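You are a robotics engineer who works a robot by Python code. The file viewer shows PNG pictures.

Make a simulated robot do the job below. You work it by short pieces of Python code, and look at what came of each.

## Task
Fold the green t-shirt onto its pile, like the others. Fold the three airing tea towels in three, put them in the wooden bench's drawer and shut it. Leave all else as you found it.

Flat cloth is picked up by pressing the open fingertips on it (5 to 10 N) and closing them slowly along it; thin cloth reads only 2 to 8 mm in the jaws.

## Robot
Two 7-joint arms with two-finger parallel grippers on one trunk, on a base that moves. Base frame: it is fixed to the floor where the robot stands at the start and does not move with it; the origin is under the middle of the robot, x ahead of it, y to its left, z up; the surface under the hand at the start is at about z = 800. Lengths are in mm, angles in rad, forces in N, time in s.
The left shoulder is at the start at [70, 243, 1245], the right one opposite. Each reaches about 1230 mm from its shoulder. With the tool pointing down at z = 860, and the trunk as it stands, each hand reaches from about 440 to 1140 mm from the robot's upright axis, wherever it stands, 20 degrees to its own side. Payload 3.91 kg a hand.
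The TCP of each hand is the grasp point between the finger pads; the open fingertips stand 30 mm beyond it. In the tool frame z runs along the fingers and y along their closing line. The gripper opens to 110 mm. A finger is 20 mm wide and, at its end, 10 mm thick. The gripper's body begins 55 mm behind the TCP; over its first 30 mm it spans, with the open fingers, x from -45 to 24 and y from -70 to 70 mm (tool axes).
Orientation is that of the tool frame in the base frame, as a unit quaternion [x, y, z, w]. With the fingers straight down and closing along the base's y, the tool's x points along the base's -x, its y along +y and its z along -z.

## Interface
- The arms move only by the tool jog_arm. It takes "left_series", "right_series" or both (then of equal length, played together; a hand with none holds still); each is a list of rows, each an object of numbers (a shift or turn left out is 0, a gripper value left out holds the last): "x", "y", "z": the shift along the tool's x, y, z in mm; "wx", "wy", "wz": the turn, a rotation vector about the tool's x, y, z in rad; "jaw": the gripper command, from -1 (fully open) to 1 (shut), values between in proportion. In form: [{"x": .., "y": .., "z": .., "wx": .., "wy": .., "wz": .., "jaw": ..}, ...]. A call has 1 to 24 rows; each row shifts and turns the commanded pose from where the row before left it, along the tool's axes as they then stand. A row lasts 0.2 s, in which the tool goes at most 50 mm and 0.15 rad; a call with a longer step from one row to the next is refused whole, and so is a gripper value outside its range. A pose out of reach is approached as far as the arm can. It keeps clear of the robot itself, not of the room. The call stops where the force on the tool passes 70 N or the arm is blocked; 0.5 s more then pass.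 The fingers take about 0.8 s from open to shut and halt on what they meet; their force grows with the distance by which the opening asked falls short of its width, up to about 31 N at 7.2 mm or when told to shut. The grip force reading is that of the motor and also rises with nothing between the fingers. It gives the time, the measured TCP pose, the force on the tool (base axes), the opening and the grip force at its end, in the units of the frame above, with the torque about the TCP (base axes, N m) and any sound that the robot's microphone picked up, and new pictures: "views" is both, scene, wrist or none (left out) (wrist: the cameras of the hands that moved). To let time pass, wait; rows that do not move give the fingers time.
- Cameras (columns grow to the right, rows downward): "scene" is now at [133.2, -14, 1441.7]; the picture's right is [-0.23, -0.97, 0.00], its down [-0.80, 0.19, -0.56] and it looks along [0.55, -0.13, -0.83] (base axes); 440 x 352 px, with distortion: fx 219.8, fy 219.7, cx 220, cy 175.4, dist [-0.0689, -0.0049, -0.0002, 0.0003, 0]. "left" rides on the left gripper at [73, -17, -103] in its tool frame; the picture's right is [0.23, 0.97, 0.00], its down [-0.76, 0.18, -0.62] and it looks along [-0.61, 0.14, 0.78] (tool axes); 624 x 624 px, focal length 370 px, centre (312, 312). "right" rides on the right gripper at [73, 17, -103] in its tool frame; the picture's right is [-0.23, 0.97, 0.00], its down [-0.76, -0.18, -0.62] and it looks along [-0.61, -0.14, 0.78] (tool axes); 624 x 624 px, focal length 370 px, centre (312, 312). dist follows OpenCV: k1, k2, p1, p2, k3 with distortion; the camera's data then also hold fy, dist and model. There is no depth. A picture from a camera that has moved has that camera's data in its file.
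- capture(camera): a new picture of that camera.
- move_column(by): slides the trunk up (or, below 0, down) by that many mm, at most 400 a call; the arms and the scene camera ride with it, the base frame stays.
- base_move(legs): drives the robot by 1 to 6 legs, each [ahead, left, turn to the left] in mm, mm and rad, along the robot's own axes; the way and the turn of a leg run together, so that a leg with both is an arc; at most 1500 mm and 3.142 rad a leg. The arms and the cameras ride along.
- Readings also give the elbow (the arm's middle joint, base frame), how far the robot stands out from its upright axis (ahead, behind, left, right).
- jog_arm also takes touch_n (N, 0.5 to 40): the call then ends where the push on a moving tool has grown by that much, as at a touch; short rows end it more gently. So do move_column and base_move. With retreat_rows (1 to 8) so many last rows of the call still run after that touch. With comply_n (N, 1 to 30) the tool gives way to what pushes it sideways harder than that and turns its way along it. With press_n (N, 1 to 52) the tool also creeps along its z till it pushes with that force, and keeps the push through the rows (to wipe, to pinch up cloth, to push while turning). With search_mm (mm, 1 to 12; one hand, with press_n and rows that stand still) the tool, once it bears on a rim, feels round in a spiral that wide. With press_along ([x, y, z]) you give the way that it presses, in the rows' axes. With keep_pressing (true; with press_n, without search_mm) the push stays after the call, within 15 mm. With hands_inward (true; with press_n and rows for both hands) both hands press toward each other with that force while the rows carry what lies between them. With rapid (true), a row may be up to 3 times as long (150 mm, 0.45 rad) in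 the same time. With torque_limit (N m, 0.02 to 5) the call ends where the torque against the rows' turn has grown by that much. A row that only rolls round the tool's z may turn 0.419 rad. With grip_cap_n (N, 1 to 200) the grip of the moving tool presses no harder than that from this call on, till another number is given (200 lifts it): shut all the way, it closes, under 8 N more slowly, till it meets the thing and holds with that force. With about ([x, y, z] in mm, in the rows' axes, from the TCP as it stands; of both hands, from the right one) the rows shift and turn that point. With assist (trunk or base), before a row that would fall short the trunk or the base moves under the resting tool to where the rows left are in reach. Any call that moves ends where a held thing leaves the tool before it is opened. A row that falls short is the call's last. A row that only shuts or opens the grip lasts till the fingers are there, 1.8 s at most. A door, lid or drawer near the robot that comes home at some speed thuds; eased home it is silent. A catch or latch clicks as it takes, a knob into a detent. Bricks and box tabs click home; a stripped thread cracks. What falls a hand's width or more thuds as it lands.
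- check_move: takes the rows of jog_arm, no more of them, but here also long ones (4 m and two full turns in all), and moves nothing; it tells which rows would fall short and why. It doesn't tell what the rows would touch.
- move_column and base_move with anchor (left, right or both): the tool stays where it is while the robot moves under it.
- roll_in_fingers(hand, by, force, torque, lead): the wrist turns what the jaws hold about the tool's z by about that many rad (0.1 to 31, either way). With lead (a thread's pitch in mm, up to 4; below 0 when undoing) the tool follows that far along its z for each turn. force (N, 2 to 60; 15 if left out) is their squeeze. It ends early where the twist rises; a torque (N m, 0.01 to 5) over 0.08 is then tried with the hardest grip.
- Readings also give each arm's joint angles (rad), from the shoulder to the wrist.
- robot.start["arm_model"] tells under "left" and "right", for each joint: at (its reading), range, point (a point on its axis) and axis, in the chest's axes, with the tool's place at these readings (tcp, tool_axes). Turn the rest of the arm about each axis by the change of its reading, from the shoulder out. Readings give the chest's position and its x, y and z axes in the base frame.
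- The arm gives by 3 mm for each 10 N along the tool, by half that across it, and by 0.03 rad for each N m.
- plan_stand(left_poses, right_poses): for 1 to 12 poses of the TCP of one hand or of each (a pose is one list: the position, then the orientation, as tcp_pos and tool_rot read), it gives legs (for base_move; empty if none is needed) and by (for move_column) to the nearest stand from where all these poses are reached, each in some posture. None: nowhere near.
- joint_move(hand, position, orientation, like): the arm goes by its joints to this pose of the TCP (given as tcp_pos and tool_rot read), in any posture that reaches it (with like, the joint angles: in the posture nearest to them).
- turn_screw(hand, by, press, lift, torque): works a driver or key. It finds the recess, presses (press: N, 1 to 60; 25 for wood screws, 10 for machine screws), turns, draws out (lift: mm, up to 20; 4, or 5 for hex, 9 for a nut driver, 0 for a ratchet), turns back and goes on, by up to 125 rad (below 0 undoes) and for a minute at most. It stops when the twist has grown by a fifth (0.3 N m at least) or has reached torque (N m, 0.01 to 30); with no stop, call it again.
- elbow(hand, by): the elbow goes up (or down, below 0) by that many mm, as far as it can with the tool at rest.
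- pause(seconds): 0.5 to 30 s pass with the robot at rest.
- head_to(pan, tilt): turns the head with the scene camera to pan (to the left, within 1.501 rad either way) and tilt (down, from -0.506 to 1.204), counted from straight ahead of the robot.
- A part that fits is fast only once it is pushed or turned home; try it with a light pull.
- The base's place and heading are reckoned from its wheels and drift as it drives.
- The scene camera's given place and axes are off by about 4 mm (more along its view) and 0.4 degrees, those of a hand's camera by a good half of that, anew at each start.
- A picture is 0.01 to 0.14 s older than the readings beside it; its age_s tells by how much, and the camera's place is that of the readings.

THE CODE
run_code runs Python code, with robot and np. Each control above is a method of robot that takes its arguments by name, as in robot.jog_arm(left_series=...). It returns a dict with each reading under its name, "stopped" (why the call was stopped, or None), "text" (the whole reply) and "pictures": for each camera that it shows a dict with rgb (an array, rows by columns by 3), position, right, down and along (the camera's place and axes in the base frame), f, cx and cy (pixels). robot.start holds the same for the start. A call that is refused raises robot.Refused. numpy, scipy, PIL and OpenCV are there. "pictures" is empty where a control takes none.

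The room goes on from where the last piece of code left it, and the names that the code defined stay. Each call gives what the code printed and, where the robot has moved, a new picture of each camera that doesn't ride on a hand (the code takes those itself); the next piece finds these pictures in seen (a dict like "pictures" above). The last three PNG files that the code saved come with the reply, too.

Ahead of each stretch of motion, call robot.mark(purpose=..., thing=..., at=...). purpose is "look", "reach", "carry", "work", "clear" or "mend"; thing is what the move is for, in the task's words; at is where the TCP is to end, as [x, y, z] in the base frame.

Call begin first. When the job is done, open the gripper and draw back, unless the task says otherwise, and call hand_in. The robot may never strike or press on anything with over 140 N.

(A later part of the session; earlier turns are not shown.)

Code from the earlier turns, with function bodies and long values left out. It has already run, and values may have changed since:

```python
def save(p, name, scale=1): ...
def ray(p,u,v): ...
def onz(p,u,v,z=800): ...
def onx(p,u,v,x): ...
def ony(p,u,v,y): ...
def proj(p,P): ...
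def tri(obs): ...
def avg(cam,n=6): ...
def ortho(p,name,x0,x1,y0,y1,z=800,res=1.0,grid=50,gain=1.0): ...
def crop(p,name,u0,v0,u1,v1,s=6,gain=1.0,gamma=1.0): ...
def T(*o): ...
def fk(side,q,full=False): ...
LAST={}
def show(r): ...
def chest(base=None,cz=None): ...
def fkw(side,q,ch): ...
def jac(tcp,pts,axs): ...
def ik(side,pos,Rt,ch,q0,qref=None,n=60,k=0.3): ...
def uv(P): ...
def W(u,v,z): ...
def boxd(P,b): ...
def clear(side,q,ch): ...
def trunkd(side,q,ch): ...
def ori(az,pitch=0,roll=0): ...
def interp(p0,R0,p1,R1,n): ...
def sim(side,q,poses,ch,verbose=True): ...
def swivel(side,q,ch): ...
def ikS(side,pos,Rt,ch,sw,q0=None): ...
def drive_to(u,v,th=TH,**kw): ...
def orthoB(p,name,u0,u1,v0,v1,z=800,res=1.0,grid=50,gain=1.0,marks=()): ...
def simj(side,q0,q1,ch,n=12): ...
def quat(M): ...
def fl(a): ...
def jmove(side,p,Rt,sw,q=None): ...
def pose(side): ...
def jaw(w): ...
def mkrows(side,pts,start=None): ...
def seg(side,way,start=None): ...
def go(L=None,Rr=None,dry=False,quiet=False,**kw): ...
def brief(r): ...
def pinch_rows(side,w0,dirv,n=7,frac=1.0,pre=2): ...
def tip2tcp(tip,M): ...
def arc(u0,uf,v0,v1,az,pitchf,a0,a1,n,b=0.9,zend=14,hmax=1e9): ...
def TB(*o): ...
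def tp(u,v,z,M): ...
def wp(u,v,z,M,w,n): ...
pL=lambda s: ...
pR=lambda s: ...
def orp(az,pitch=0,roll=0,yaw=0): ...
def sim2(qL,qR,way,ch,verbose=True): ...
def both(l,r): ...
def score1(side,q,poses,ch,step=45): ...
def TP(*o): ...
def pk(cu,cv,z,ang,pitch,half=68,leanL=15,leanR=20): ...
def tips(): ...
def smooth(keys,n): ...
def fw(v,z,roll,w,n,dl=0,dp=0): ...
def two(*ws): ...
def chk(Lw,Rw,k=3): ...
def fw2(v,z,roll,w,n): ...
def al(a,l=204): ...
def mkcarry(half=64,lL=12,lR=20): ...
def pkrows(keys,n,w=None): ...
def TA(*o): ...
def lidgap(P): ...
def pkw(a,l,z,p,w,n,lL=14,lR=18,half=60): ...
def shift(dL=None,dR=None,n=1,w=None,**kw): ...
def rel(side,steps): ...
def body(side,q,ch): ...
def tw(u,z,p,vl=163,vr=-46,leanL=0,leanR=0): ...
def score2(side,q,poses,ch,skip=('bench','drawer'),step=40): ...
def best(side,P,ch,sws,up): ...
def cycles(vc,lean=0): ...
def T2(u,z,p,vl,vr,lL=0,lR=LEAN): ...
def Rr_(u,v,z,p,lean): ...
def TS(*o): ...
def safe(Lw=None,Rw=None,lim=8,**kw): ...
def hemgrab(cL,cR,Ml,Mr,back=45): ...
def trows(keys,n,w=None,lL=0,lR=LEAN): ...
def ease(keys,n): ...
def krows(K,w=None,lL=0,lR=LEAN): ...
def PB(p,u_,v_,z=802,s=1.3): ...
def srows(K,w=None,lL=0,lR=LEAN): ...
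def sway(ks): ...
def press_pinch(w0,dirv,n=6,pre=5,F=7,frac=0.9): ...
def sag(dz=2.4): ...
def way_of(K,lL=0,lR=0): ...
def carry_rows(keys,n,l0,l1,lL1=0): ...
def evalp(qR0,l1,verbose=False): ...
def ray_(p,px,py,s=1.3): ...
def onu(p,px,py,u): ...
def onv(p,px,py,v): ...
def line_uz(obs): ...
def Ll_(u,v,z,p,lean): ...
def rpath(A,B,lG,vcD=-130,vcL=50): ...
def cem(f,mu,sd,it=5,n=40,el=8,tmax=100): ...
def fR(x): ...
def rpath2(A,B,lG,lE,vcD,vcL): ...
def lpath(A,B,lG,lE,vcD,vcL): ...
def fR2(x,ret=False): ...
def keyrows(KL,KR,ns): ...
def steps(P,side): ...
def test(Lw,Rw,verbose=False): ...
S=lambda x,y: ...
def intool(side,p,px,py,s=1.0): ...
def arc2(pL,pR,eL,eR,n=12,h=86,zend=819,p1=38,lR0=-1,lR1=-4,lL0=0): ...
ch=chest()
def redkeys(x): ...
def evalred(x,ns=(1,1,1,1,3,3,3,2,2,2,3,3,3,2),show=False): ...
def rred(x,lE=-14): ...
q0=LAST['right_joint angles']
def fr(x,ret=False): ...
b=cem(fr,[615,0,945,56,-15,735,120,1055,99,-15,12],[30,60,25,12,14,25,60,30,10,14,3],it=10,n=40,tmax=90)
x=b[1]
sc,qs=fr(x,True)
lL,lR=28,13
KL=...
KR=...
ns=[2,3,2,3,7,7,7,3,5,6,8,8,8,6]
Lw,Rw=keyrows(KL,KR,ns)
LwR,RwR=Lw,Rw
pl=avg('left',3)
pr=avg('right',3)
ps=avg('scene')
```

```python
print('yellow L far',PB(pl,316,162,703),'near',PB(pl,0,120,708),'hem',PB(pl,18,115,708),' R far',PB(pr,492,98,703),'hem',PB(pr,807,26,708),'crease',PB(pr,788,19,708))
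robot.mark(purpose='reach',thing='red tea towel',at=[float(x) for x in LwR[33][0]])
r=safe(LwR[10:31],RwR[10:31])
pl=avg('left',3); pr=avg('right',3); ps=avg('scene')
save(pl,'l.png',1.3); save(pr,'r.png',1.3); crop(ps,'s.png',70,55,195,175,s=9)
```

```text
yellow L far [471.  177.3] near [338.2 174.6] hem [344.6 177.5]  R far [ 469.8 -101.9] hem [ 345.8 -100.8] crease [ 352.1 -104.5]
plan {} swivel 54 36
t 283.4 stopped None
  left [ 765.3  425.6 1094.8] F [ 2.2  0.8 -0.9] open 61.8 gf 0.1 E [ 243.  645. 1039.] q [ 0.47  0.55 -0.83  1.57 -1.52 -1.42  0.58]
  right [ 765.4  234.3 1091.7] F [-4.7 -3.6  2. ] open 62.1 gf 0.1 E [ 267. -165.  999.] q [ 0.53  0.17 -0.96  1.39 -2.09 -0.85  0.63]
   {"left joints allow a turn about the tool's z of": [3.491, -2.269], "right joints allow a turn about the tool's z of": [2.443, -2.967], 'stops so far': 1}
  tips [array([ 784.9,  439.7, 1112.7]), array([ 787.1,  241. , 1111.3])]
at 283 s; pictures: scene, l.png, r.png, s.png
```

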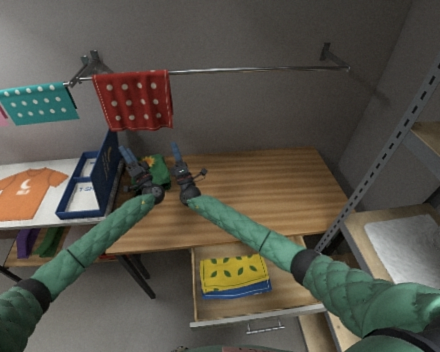

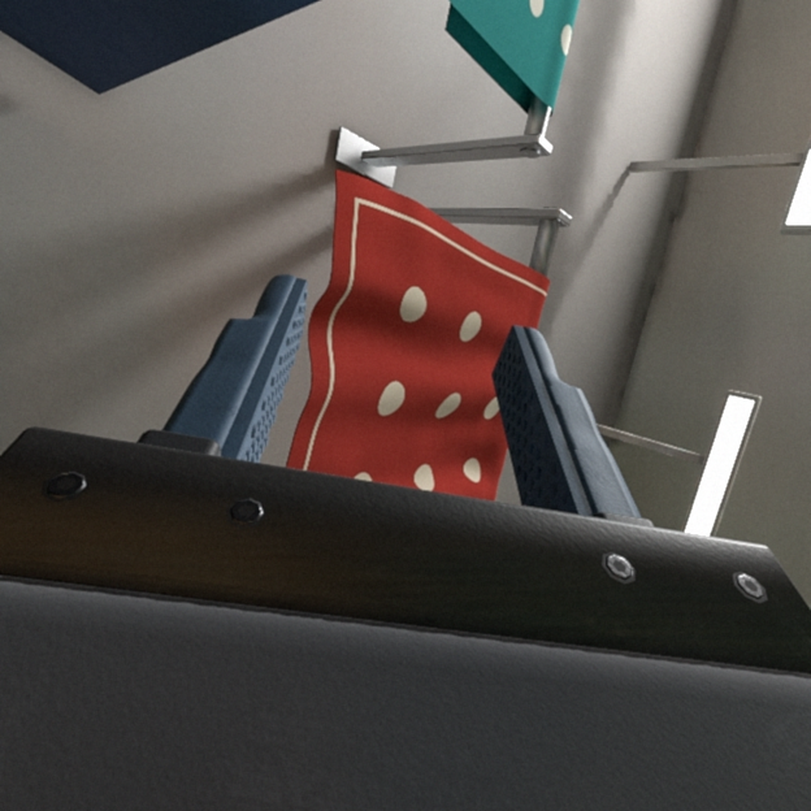

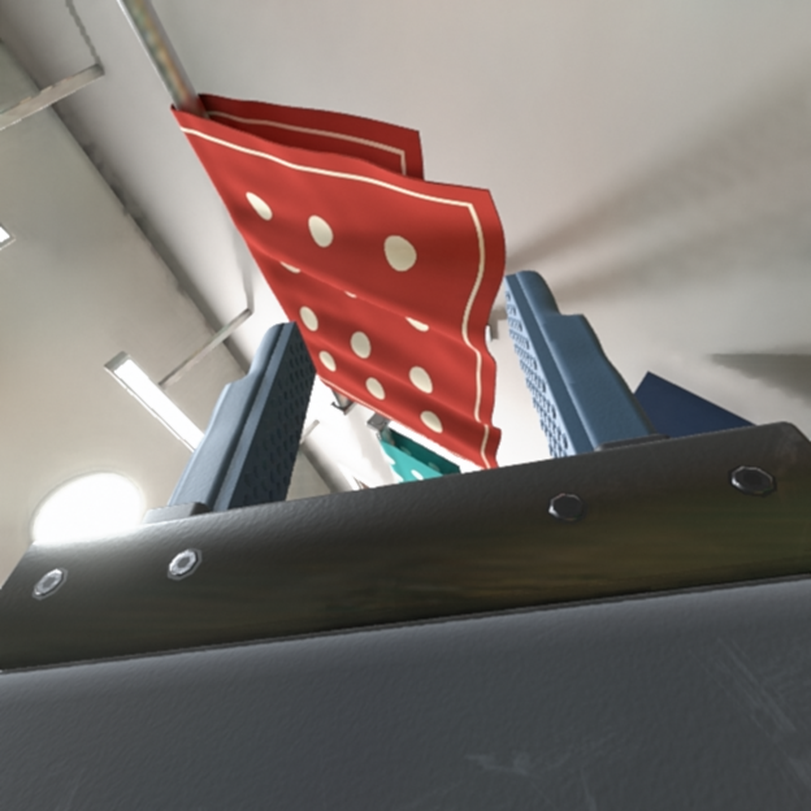

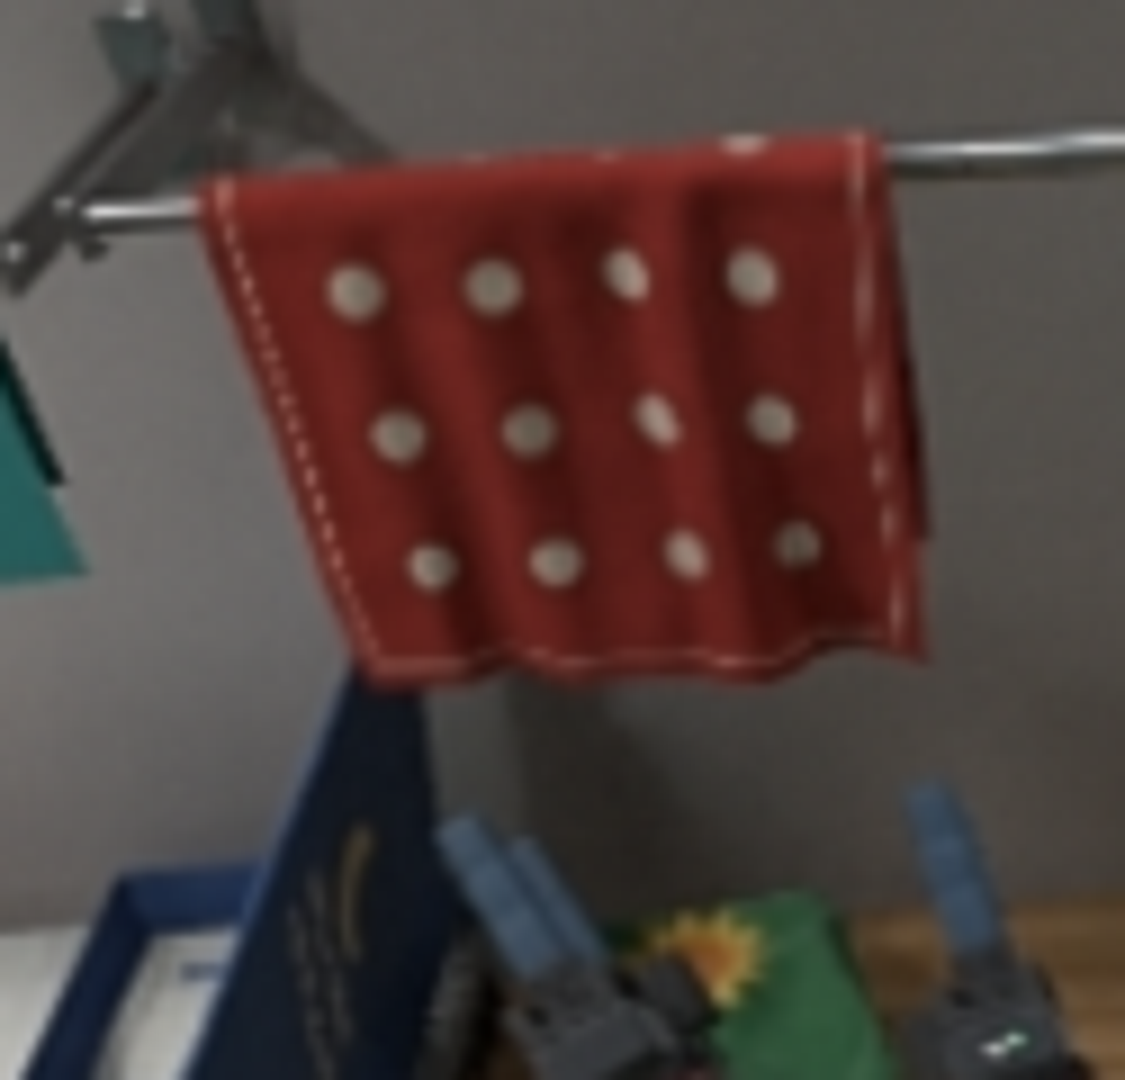

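```python
S=lambda x,y:(ps,70*9+x,55*9+y,9)
print('BL',TS((pl,336,170,1.3),S(366,686)),'stripe',TS((pl,357,200,1.3),S(378,662)))
print('BR',TS((pr,489,190,1.3),S(930,664)),'stripe',TS((pr,471,205,1.3),S(897,640)))
print('dot L1 hands',TS((pl,413,304,1.3),(pr,431,421,1.3)),'L+scene',TS((pl,413,304,1.3),S(433,567)))
print('dot L2 hands',TS((pl,391,398,1.3),(pr,421,379,1.3)),'R+scene',TS((pr,421,379,1.3),S(556,563)))
print('dot R1',TS((pr,400,253,1.3),S(797,545)))
print('back corner R',[onv(pr,419,131,v) for v in(238,244)])
print('lid far top corner',TS((pl,101,93,1.3),(pr,648,372,1.3)),[onv(pl,315,2,v) for v in(535,545)])
for z in(1132,1136):
    print(z,'R',[tuple(float(a) for a in PB(pr,*q,z=z)) for q in[(489,190),(499,212),(505,240),(503,275),(494,305),(486,330)]])
    print(z,'L',[tuple(float(a) for a in PB(pl,*q,z=z)) for q in[(336,170),(335,205),(333,245),(328,285),(314,312),(309,340)]])
```

```text
BL (array([ 863. ,  503.2, 1137.6]), np.float64(8.2)) stripe (array([ 861.6,  493.8, 1150.6]), np.float64(6.2))
BR (array([ 861.6,  244.7, 1128.8]), np.float64(8.5)) stripe (array([ 865.6,  257.3, 1141.5]), np.float64(10.2))
dot L1 hands (array([ 864.2,  451.3, 1206.1]), np.float64(1.8)) L+scene (array([ 858.1,  453.8, 1198.5]), np.float64(3.7))
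dot L2 hands (array([ 864. ,  396.9, 1203.1]), np.float64(1.5)) R+scene (array([ 859.3,  399.1, 1199.8]), np.float64(6.0))
dot R1 (array([ 866.2,  294.7, 1194.1]), np.float64(6.4))
back corner R [array([ 893.2,  238. , 1188.6]), array([ 904.2,  244. , 1198.7])]
lid far top corner (array([1065.3,  541.3, 1103.8]), np.float64(1.3)) [array([ 837.6,  535. , 1096.8]), array([ 854. ,  545. , 1107.4])]
1132 R [(865.4, 242.8), (871.1, 255.7), (874.0, 271.3), (870.4, 288.1), (861.0, 299.1), (852.5, 308.3)]
1132 L [(858.1, 496.5), (854.9, 482.4), (851.8, 466.1), (850.6, 449.5), (856.9, 437.0), (857.2, 424.6)]
1136 R [(871.0, 246.5), (876.9, 260.0), (879.9, 276.1), (876.2, 293.5), (866.4, 304.9), (857.6, 314.5)]
1136 L [(863.3, 498.2), (860.0, 483.6), (856.8, 466.8), (855.6, 449.7), (862.1, 436.9), (862.3, 424.1)]
at 283 s; pictures: none, as the robot has not moved
```

```python
Ml=Ll_(0,0,0,132,28)[1]; Mr=Rr_(0,0,0,132,13)[1]
def hemgrab2(cL,cR,Ml,Mr,w=62,back=42):
    f=lambda s,c,M:seg(s,[(tp(*c,M)-back*M[:,2],M,w,2),(tp(*c,M),M,w,3),(None,None,w,1),(None,None,44,1),(None,None,30,1),(None,None,16,1),(None,None,0,3)])
    return f('left',cL,Ml),f('right',cR,Mr)
Lw,Rw=hemgrab2((871,486,1171),(883,268,1168),Ml,Mr); test(Lw,Rw)
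r=safe(Lw,Rw)
pl=avg('left',3); pr=avg('right',3); ps=avg('scene')
save(pl,'l.png',1.3); save(pr,'r.png',1.3); crop(ps,'s.png',70,55,195,175,s=9)
```

```text
{'l.lid': 24} sw 54 38 [ 0.6   0.55 -0.79  1.44 -1.45 -1.29  0.61] [ 0.7   0.07 -0.94  1.18 -2.07 -0.81  0.7 ] steps (36, np.float64(0.003)) (36, np.float64(0.001)) 12
plan {'l.lid': 24} swivel 54 38
t 289.2 stopped None
  left [ 851.1  471.6 1154. ] F [ 2.2  0.8 -0.7] open 1.9 gf 31.0 E [ 292.  647. 1074.] q [ 0.6   0.56 -0.79  1.47 -1.44 -1.3   0.6 ]
  right [ 861.1  261.1 1149. ] F [-5.1 -3.4  2.2] open 1.9 gf 31.1 E [ 341. -118. 1049.] q [ 0.7   0.08 -0.94  1.2  -2.06 -0.81  0.69]
   {'left_mean force': [2.43, 0.67, -0.79], 'right_mean force': [-5.39, -3.01, 2.11], "left joints allow a turn about the tool's z of": [3.665, -2.269], "right joints allow a turn about the tool's z of": [2.269, -4.014], 'stops so far': 1}
  tips [array([ 871. ,  485.7, 1171.5]), array([ 882.9,  267.7, 1168.5])]
at 289 s; pictures: scene, l.png, r.png, s.png
```

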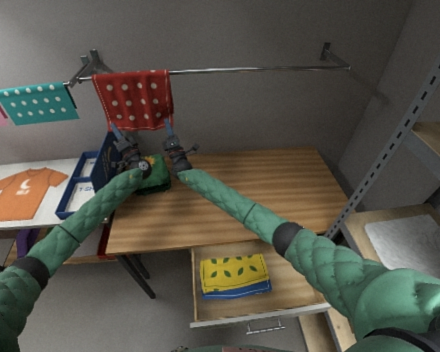

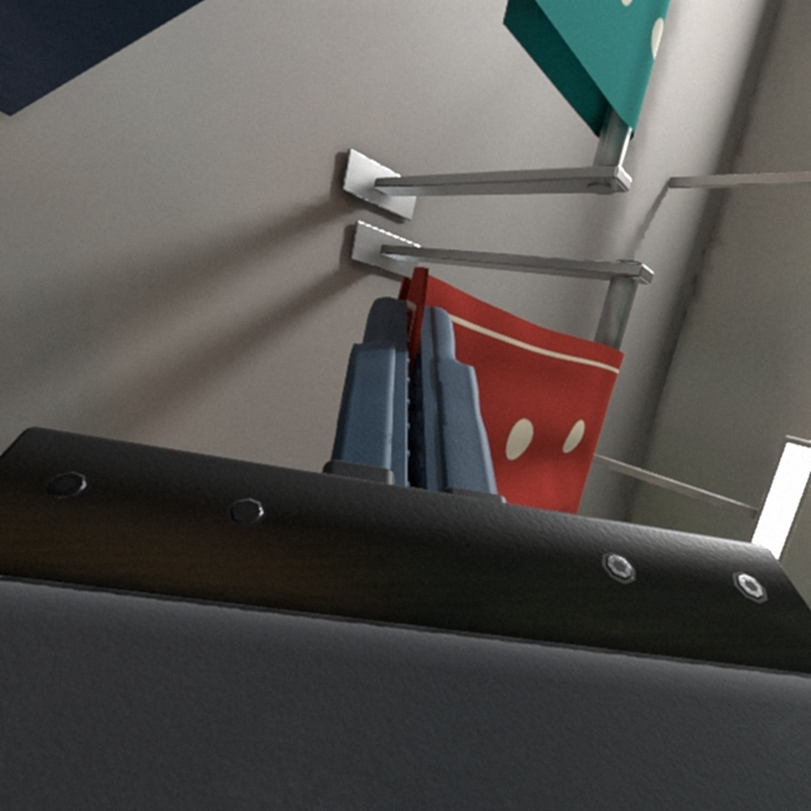

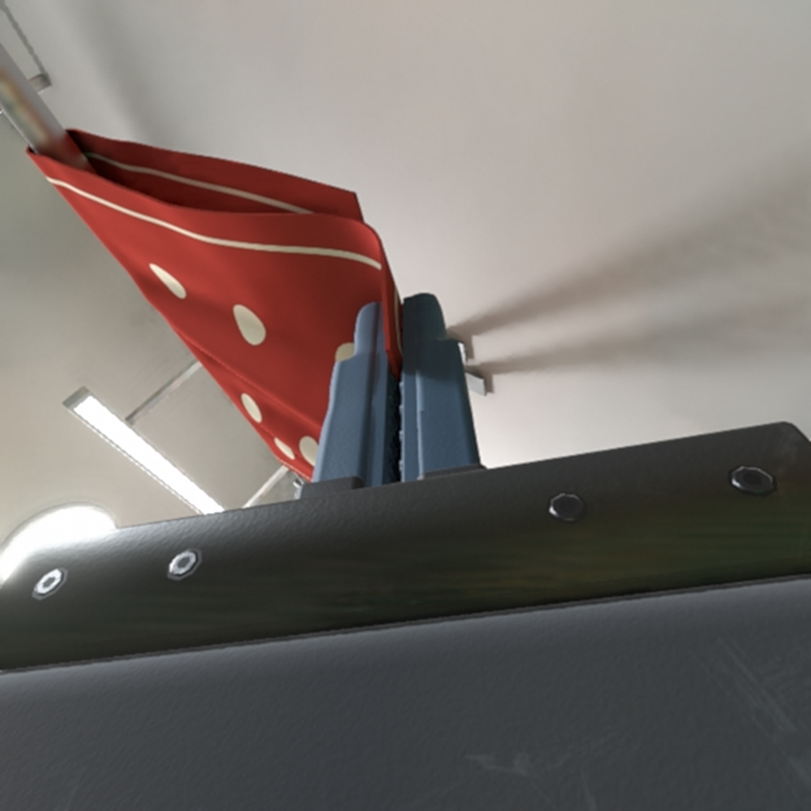

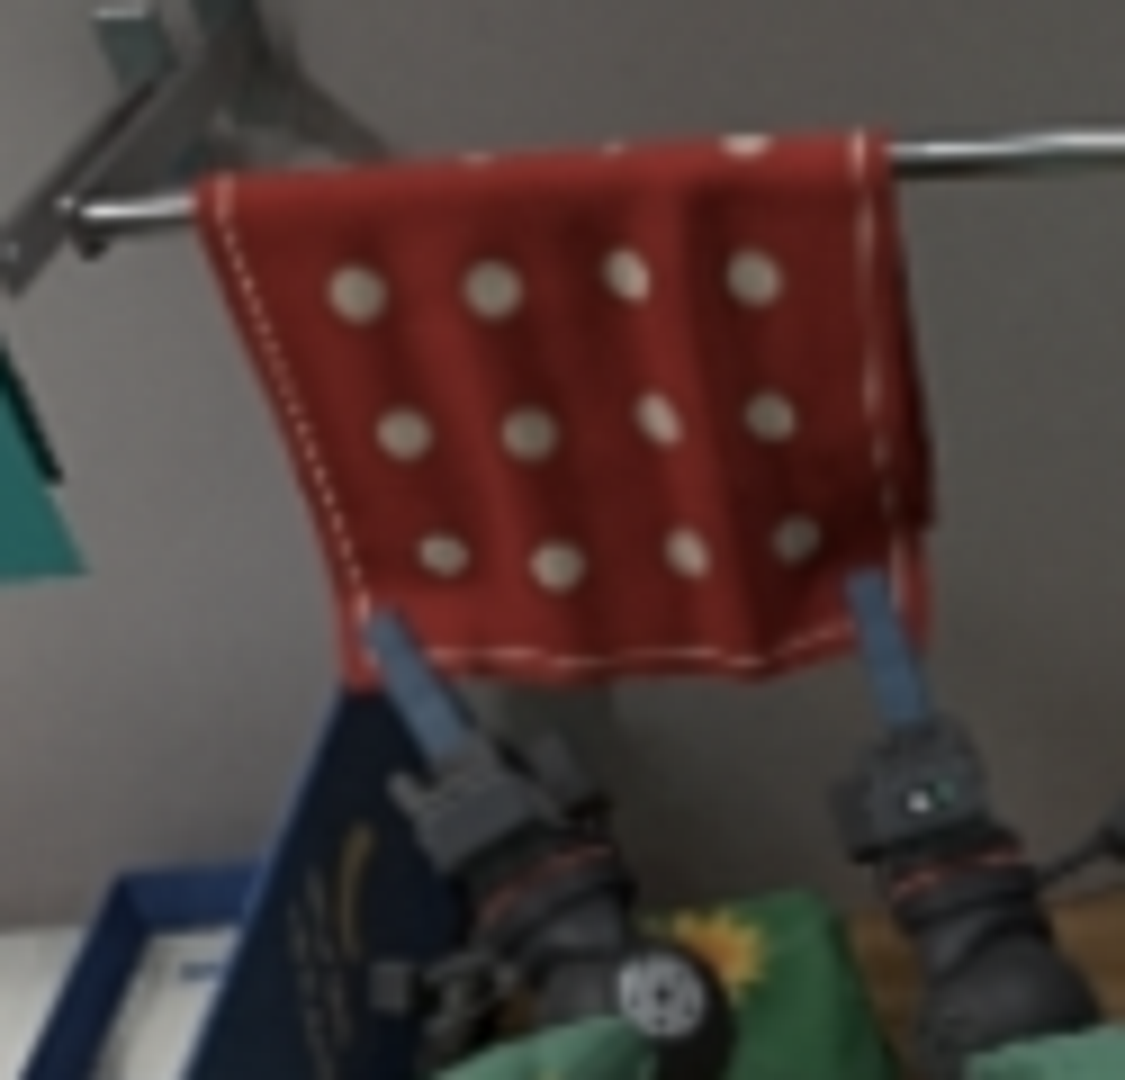

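```python
def redplan(vc,eL,eR,vD=150):
    KL=[(871,486,1171,132,28,0),(812,455,1192,132,28,0),(720,380,1242,131,27,0),(585,vD+110,1318,130,23,0),(825,vc+110,1262,112,eL,0),(680,vc+110,1085,62,eL,0),(520,vc+110,930,22,eL,0),(648,vc+118,813,-5,eL,0),(790,vc+124,805,0,0,0),(690,vc+124,888,18,0,0),(598,vc+124,819,38,0,0),(667,vc+98,805,-2,0,0),(545,vc*0.7+38*0.3+98,930,17,0,0),(308,136,845,5,0,0),(420,136,722,12,0,0)]
    KR=[(883,268,1168,132,13,0),(816,236,1190,132,13,0),(721,160,1241,131,12,0),(585,vD-110,1317,130,8,0),(825,vc-110,1262,112,eR,0),(680,vc-110,1085,62,eR,0),(520,vc-110,930,22,eR,0),(648,vc-118,813,-5,eR,0),(790,vc-124,805,0,-1,0),(690,vc-124,888,18,-3,0),(598,vc-124,819,38,-4,0),(667,vc-98,805,-2,-2,0),(545,vc*0.7+38*0.3-98,930,17,-3,0),(308,-60,845,5,-4,0),(420,-60,722,12,-4,0)]
    return KL,KR
for vc,eL,eR in((100,10,-6),(100,8,-10),(80,8,-10),(70,4,-14),(110,12,-4)):
    KL,KR=redplan(vc,eL,eR); Lw,Rw=keyrows(KL,KR,[3,3,4,5,5,5,3,3,3,3,3,3,5,3]); print(vc,eL,eR); test(Lw[:28],Rw[:28]); test(Lw,Rw)
```

```text
100 10 -6
{'l.bench': 10, 'l.lid': 30, 'l.drawer': 40, 'l.jm': 7, 'r.shelf': 9, 'r.bench': 11, 'r.drawer': 41, 'r.jm': 11} sw 31 27 [ 0.47  0.23 -0.68  1.5   0.38 -1.91 -0.91] [ 0.41  0.24 -0.54  1.52  0.36 -1.88 -1.11] steps (74, np.float64(0.199)) (74, np.float64(0.199)) 28
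{'l.bench': 1, 'l.lid': 30, 'l.drawer': -6, 'l.jm': 7, 'r.shelf': -45, 'r.bench': 1, 'r.drawer': -6, 'r.jm': 11} sw 22 32 [ 0.07  0.31 -0.85  1.87  0.09 -1.54 -0.65] [-0.1   0.47 -0.54  1.96  0.16 -1.48 -0.96] steps (80, np.float64(0.336)) (80, np.float64(0.337)) 51
100 8 -10
{'l.bench': 11, 'l.lid': 30, 'l.drawer': 41, 'l.jm': 11, 'r.shelf': 20, 'r.bench': 10, 'r.drawer': 40, 'r.jm': 5} sw 33 19 [ 0.48  0.26 -0.71  1.5   0.45 -1.87 -0.88] [ 0.38  0.15 -0.45  1.51  0.16 -1.93 -1.21] steps (74, np.float64(0.199)) (74, np.float64(0.199)) 28
{'l.bench': 1, 'l.lid': 30, 'l.drawer': -6, 'l.jm': 8, 'r.shelf': 20, 'r.bench': 1, 'r.drawer': -6, 'r.jm': 5} sw 25 22 [ 0.11  0.34 -0.9   1.87  0.12 -1.54 -0.6 ] [-0.17  0.34 -0.4   1.96  0.08 -1.5  -1.11] steps (80, np.float64(0.336)) (80, np.float64(0.337)) 51
80 8 -10
{'l.bench': 11, 'l.lid': 30, 'l.drawer': 41, 'l.jm': 9, 'r.shelf': 20, 'r.bench': 10, 'r.drawer': 40, 'r.jm': 7} sw 30 23 [ 0.47  0.21 -0.69  1.49  0.4  -1.89 -0.89] [ 0.39  0.21 -0.48  1.52  0.23 -1.92 -1.19] steps (74, np.float64(0.199)) (74, np.float64(0.199)) 28
{'l.bench': 1, 'l.lid': 30, 'l.drawer': -6, 'l.jm': 8, 'r.shelf': 3, 'r.bench': 1, 'r.drawer': -6, 'r.jm': 7} sw 23 25 [ 0.08  0.32 -0.87  1.87  0.1  -1.54 -0.63] [-0.15  0.38 -0.45  1.96  0.11 -1.49 -1.06] steps (80, np.float64(0.336)) (80, np.float64(0.337)) 51
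70 4 -14
{'l.bench': 11, 'l.lid': 30, 'l.drawer': 41, 'l.jm': 16, 'r.shelf': 20, 'r.bench': 10, 'r.drawer': 40, 'r.jm': 4} sw 34 18 [ 0.5   0.25 -0.74  1.49  0.52 -1.83 -0.84] [ 0.36  0.15 -0.41  1.51  0.06 -1.95 -1.27] steps (74, np.float64(0.199)) (74, np.float64(0.199)) 28
{'l.bench': 1, 'l.lid': 30, 'l.drawer': -6, 'l.jm': 9, 'r.shelf': 20, 'r.bench': 1, 'r.drawer': -6, 'r.jm': 4} sw 29 16 [ 0.14  0.37 -0.95  1.87  0.15 -1.53 -0.55] [-0.2   0.27 -0.34  1.96  0.04 -1.5  -1.19] steps (80, np.float64(0.336)) (80, np.float64(0.337)) 51
110 12 -4
{'l.bench': 10, 'l.lid': 30, 'l.drawer': 40, 'l.jm': 5, 'r.shelf': -1, 'r.bench': 11, 'r.drawer': 41, 'r.jm': 13} sw 30 29 [ 0.46  0.22 -0.67  1.5   0.34 -1.93 -0.94] [ 0.43  0.26 -0.57  1.52  0.42 -1.86 -1.07] steps (74, np.float64(0.199)) (74, np.float64(0.199)) 28
{'l.bench': 1, 'l.lid': 30, 'l.drawer': -6, 'l.jm': 5, 'r.shelf': -55, 'r.bench': 1, 'r.drawer': -6, 'r.jm': 13} sw 20 36 [ 0.05  0.3  -0.82  1.87  0.07 -1.54 -0.67] [-0.07  0.51 -0.6   1.96  0.19 -1.47 -0.9 ] steps (80, np.float64(0.336)) (80, np.float64(0.337)) 51
at 289 s; pictures: none, as the robot has not moved
```

```python
KL,KR=redplan(90,7,-11,vD=165)
Lw,Rw=keyrows(KL[:4],KR[:4],[4,5,8]); test(Lw,Rw)
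robot.mark(purpose='carry',thing='red tea towel',at=[float(x) for x in Rw[-1][0]])
r=safe(Lw,Rw)
ps=avg('scene',3); save(ps,'s.png',2.5)
```

```text
{'l.lid': 29, 'l.jm': 31, 'r.shelf': 33, 'r.jm': 28} sw 43 26 [ 0.44  0.5  -0.91  2.2  -1.48 -1.44 -0.1 ] [ 0.16  0.37 -0.57  2.23 -1.55 -0.5  -0.02] steps (27, np.float64(0.012)) (27, np.float64(0.012)) 17
plan {} swivel 43 26
t 293.9 stopped None
  left [ 561.8  263.  1297.4] F [ 2.2  0.8 -1.1] open 1.9 gf 31.0 E [ 231.  620. 1018.] q [ 0.44  0.5  -0.92  2.2  -1.51 -1.44 -0.08]
  right [ 561.3   50.  1297.5] F [-5.2 -3.9  1.9] open 1.9 gf 31.0 E [  76. -268.  948.] q [ 0.14  0.36 -0.56  2.24 -1.59 -0.48  0.01]
   {"left joints allow a turn about the tool's z of": [2.967, -2.967], "right joints allow a turn about the tool's z of": [2.967, -4.014], 'stops so far': 1}
  tips [array([ 582.9,  274.7, 1315.3]), array([ 584. ,   54.2, 1316.6])]
at 296 s; pictures: scene, s.png
```

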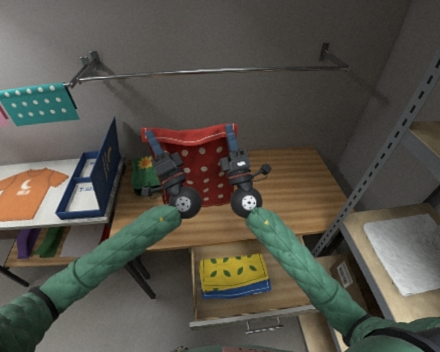

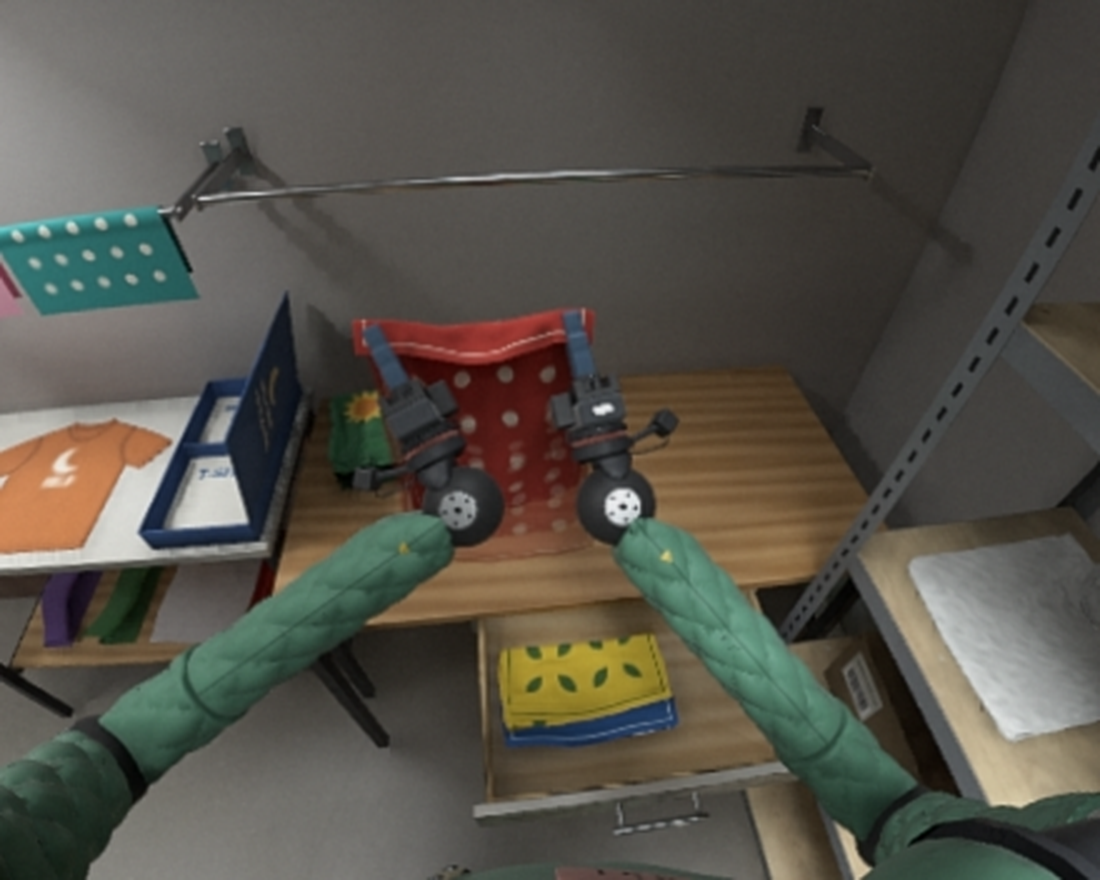

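```python
K=ease([(585,1318,165,130,110,0),(700,1300,115,122,111,0.55),(825,1262,88,112,112,1)],13)
Lw=[];Rw=[]
for k in K:
    l,r_=srows([(k[0],k[1],k[2],k[3],k[4],0)],lL=23-16*k[5],lR=8-19*k[5]); Lw+=l; Rw+=r_
test(Lw,Rw)
r=safe(Lw,Rw)
```

```text
{'l.jm': 31, 'r.shelf': 40, 'r.jm': 28} sw 47 19 [ 0.67  0.42 -0.91  1.79 -1.06 -1.08 -0.08] [ 0.4   0.18 -0.43  1.81 -1.15 -0.64 -0.29] steps (34, np.float64(0.059)) (35, np.float64(0.064)) 13
plan {} swivel 47 19
t 302.5 stopped None
  left [ 798.1  196.9 1251.2] F [ 2.5  0.4 -1. ] open 1.9 gf 30.6 E [ 336.  574. 1069.] q [ 0.67  0.42 -0.92  1.8  -1.07 -1.08 -0.08]
  right [ 798.1  -16.8 1251.3] F [-4.4 -3.7  1.9] open 1.9 gf 30.3 E [ 211. -181.  969.] q [ 0.39  0.18 -0.42  1.82 -1.17 -0.63 -0.28]
   {"left joints allow a turn about the tool's z of": [3.84, -3.316], "right joints allow a turn about the tool's z of": [1.396, -3.84], 'stops so far': 1}
  tips [array([ 825.6,  200.6, 1262.5]), array([ 825.4,  -22.5, 1262.5])]
at 303 s; pictures: scene
```

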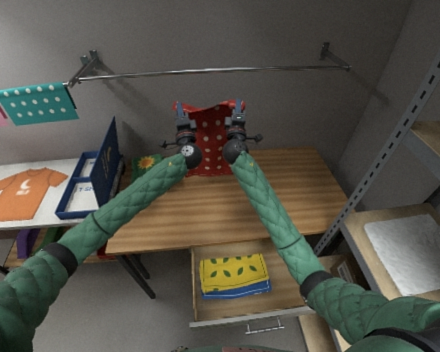

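```python
pl=avg('left',2); pr=avg('right',2); ps=avg('scene',5)
save(pl,'l.png',1.0); save(pr,'r.png',1.0); crop(ps,'s.png',130,70,290,220,s=7)
```

```text
at 303 s; pictures: l.png, r.png, s.png
```

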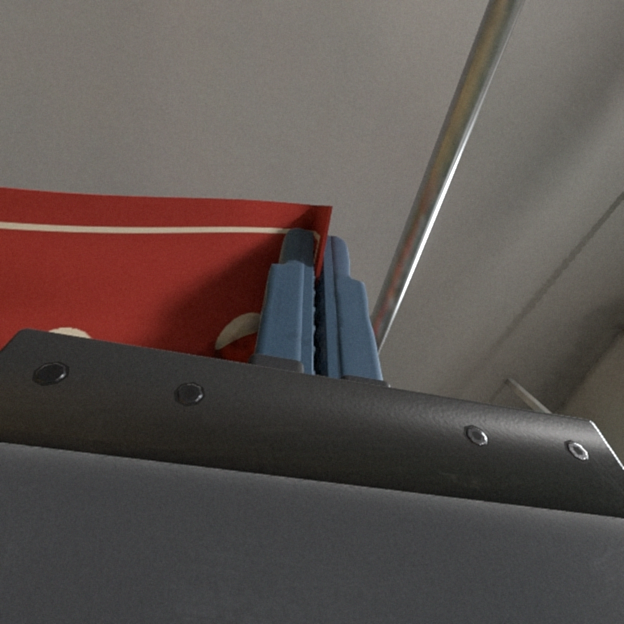

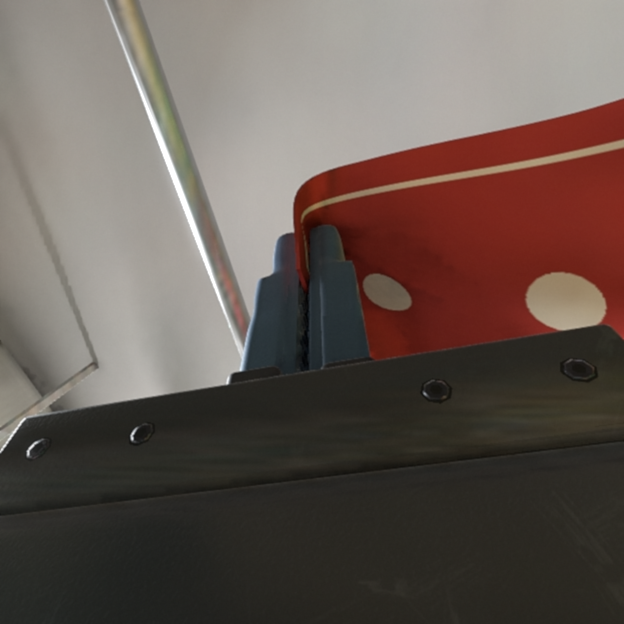

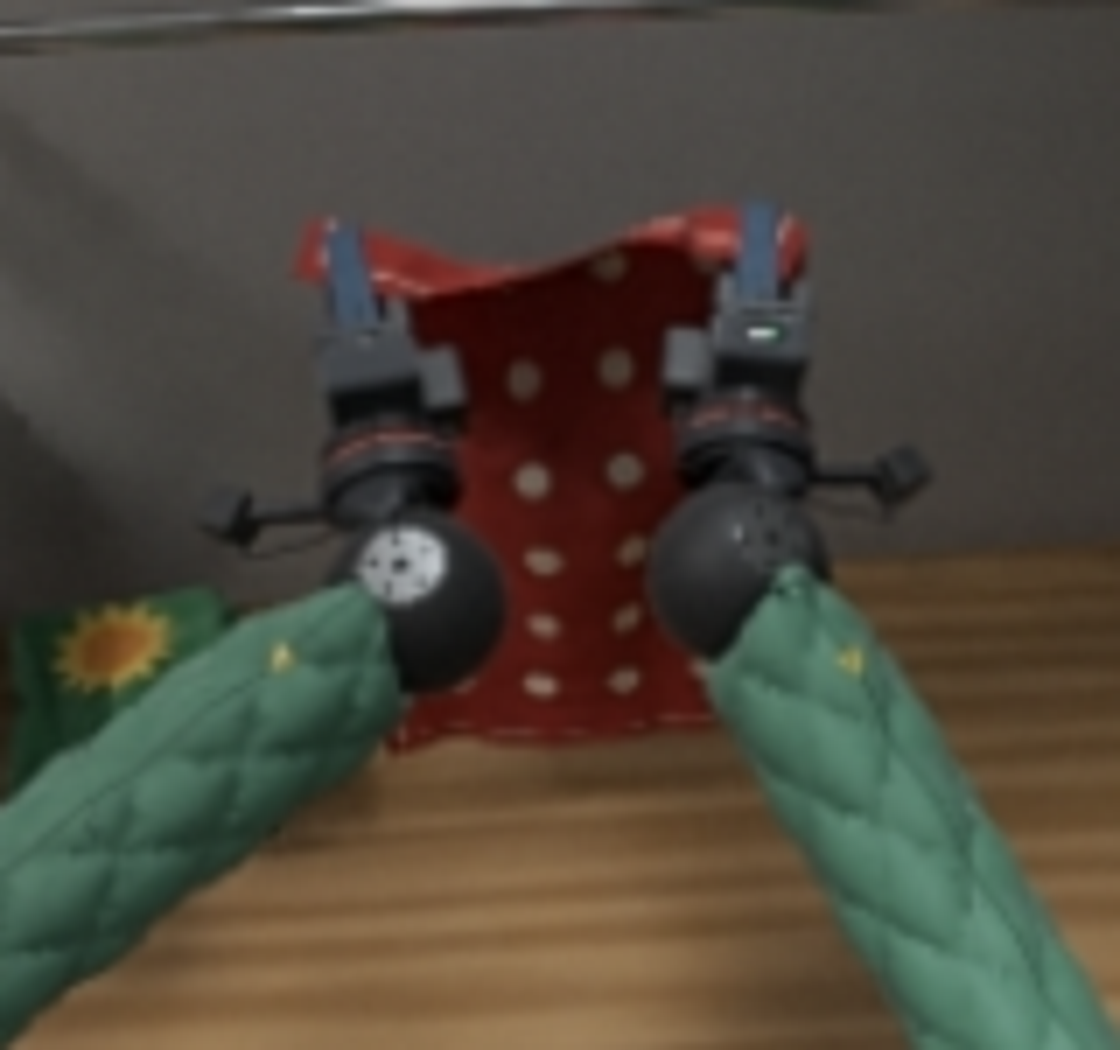

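```python
print([tuple(float(a) for a in PB(ps,130*7+x,70*7+y,z=850,s=7)) for x,y in[(386,757),(560,750),(715,730)]])
K=smooth([(826,1260,88,112,112),(821,1224,88,106,115),(790,1198,88,98,116),(680,1085,88,62,117),(600,1003,88,37,117),(520,930,88,21,117)],22)
Lw,Rw=krows(K,lL=7,lR=-11); test(Lw,Rw)
robot.mark(purpose='work',thing='red tea towel',at=[float(x) for x in Rw[-1][0]])
r=safe(Lw,Rw)
pl=avg('left',3); pr=avg('right',3); ps=avg('scene',6)
save(pl,'l.png',1.3); save(pr,'r.png',1.3); orthoB(ps,'o.png',450,900,-150,330,z=803,res=0.5)
```

```text
[(830.3, 227.6), (822.7, 102.6), (829.6, -11.5)]
{'l.jm': 14, 'r.jm': 15} sw 35 21 [ 0.31  0.41 -0.82  2.11  0.16 -1.87 -0.64] [ 0.1   0.3  -0.48  2.14 -0.03 -1.85 -1.07] steps (23, np.float64(0.085)) (23, np.float64(0.085)) 22
plan {'l.jm': 14, 'r.jm': 15} swivel 35 21
t 308.8 stopped None
  left [507.8 202.8 959. ] F [ 0.6 -0.7 -0.3] open 1.9 gf 30.9 E [183. 581. 977.] q [ 0.31  0.42 -0.83  2.11  0.16 -1.87 -0.63]
  right [508.4 -23.2 958.9] F [-0.6 -0.1  0.7] open 1.9 gf 30.6 E [  56. -242.  936.] q [ 0.1   0.31 -0.49  2.14 -0.02 -1.84 -1.06]
   {"left joints allow a turn about the tool's z of": [3.665, -2.094], "right joints allow a turn about the tool's z of": [1.396, -3.491], 'stops so far': 1}
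  tips [array([518.3, 206.5, 931.2]), array([518.9, -29. , 931.4])]
at 309 s; pictures: scene, l.png, r.png, o.png
```

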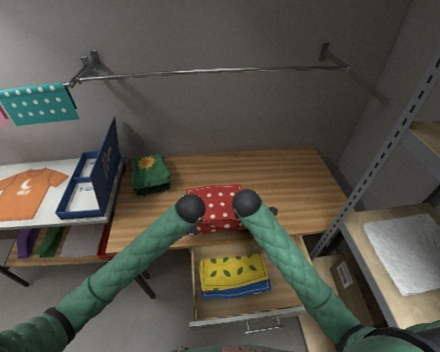

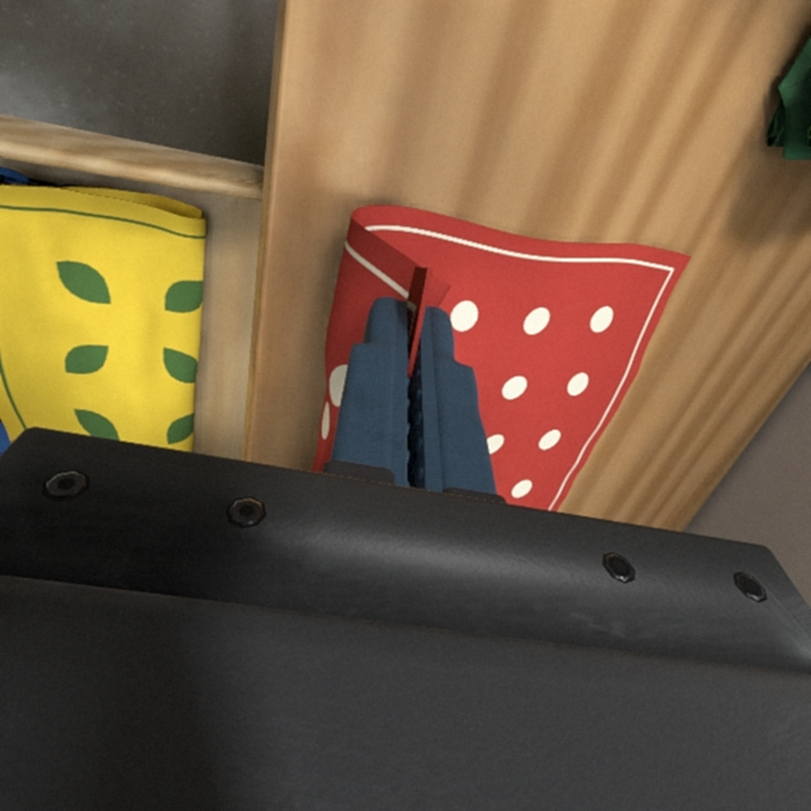

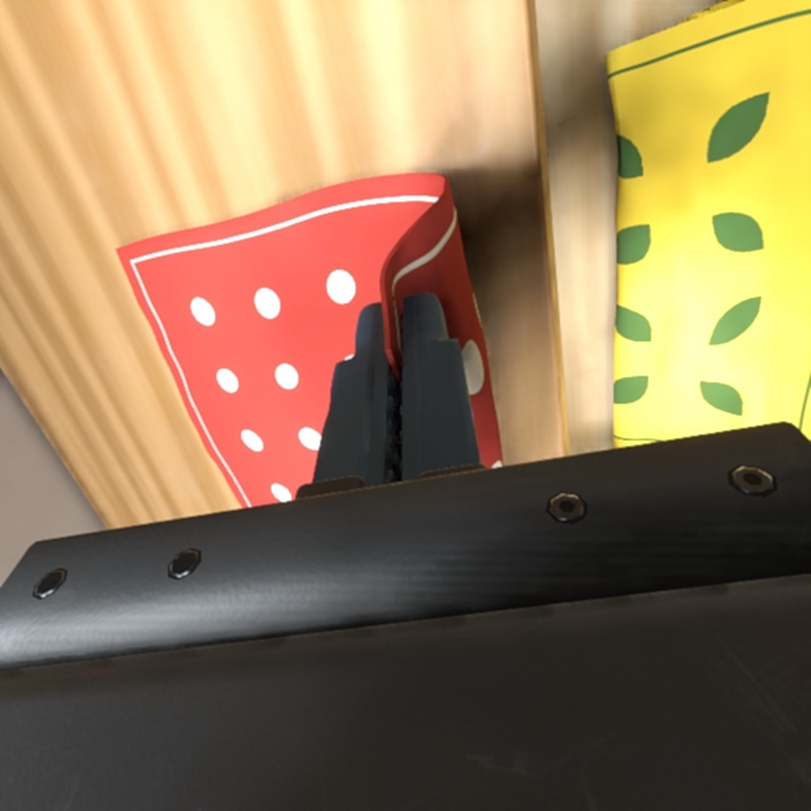

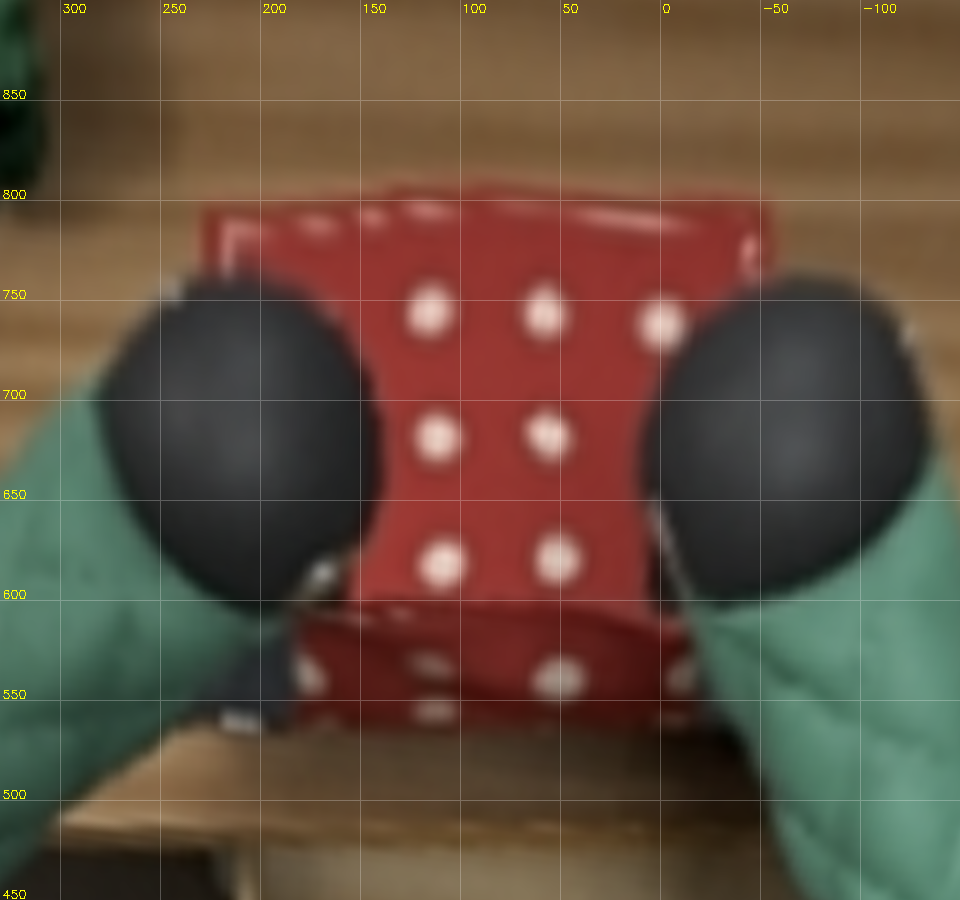

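```python
print('L',[tuple(float(a) for a in PB(pl,*q,z=803)) for q in[(690,256),(620,243),(540,238),(480,226),(420,209),(558,510)]])
print('R',[tuple(float(a) for a in PB(pr,*q,z=803)) for q in[(117,249),(190,229),(260,211),(330,186),(400,174),(245,507)]])
print(intool('left',pl,411,375,1.3),intool('right',pr,396,378,1.3))
```

```text
L [(805.6, 222.0), (730.7, 222.1), (662.9, 216.4), (617.1, 217.3), (576.4, 220.6), (809.2, -42.8)]
R [(810.3, -64.0), (729.4, -65.8), (666.2, -66.6), (611.8, -70.7), (567.7, -68.2), (806.0, 188.8)]
([array([ 10. ,  -1.1, -10.3]), array([ 20. ,  -3.6, -25.1]), array([ 30. ,  -6.2, -39.9])], array([ 5.7,  0. , -3.9])) ([array([ 10. ,   0.1, -11.7]), array([ 20. ,   2.8, -26.3]), array([ 30. ,   5.5, -40.9])], array([  9.5,   0. , -10.9]))
at 309 s; pictures: none, as the robot has not moved
```

```python
K=smooth([(520,930,88,21,117,0),(546,903,85,14,118,-1),(586,858,81,6,120,-2),(620,813,79,-4,121,-2)],10)
Lw,Rw=srows(K,lL=7,lR=-11); test(Lw,Rw)
robot.mark(purpose='work',thing='red tea towel',at=[float(x) for x in Rw[-1][0]])
r=safe(Lw,Rw)
pl=avg('left',3); pr=avg('right',3); ps=avg('scene',6)
save(pl,'l.png',1.3); save(pr,'r.png',1.3); orthoB(ps,'o.png',450,900,-150,330,z=803,res=0.5)
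```

```text
{'l.bench': 11, 'l.drawer': 41, 'l.jm': 13, 'r.bench': 11, 'r.drawer': 41, 'r.jm': 6} sw 33 21 [ 0.45  0.27 -0.74  1.58  0.46 -1.87 -0.82] [ 0.33  0.2  -0.45  1.59  0.16 -1.94 -1.2 ] steps (17, np.float64(0.052)) (18, np.float64(0.052)) 10
plan {'l.bench': 11, 'l.jm': 13, 'r.bench': 11, 'r.jm': 6} swivel 33 21
t 311.4 stopped None
  left [620.6 195.8 842.6] F [ 0.1 -1.9  0.9] open 1.9 gf 30.8 E [255. 507. 988.] q [ 0.45  0.28 -0.75  1.59  0.46 -1.86 -0.82]
  right [623.6 -35.6 842.4] F [-0.1  1.9  0.5] open 1.9 gf 30.3 E [ 173. -192.  955.] q [ 0.32  0.2  -0.45  1.61  0.17 -1.93 -1.2 ]
   {"left joints allow a turn about the tool's z of": [2.618, -2.094], "right joints allow a turn about the tool's z of": [1.571, -2.269], 'stops so far': 1}
  tips [array([618.6, 199.5, 812.9]), array([621.4, -41. , 813. ])]
at 311 s; pictures: scene, l.png, r.png, o.png
```

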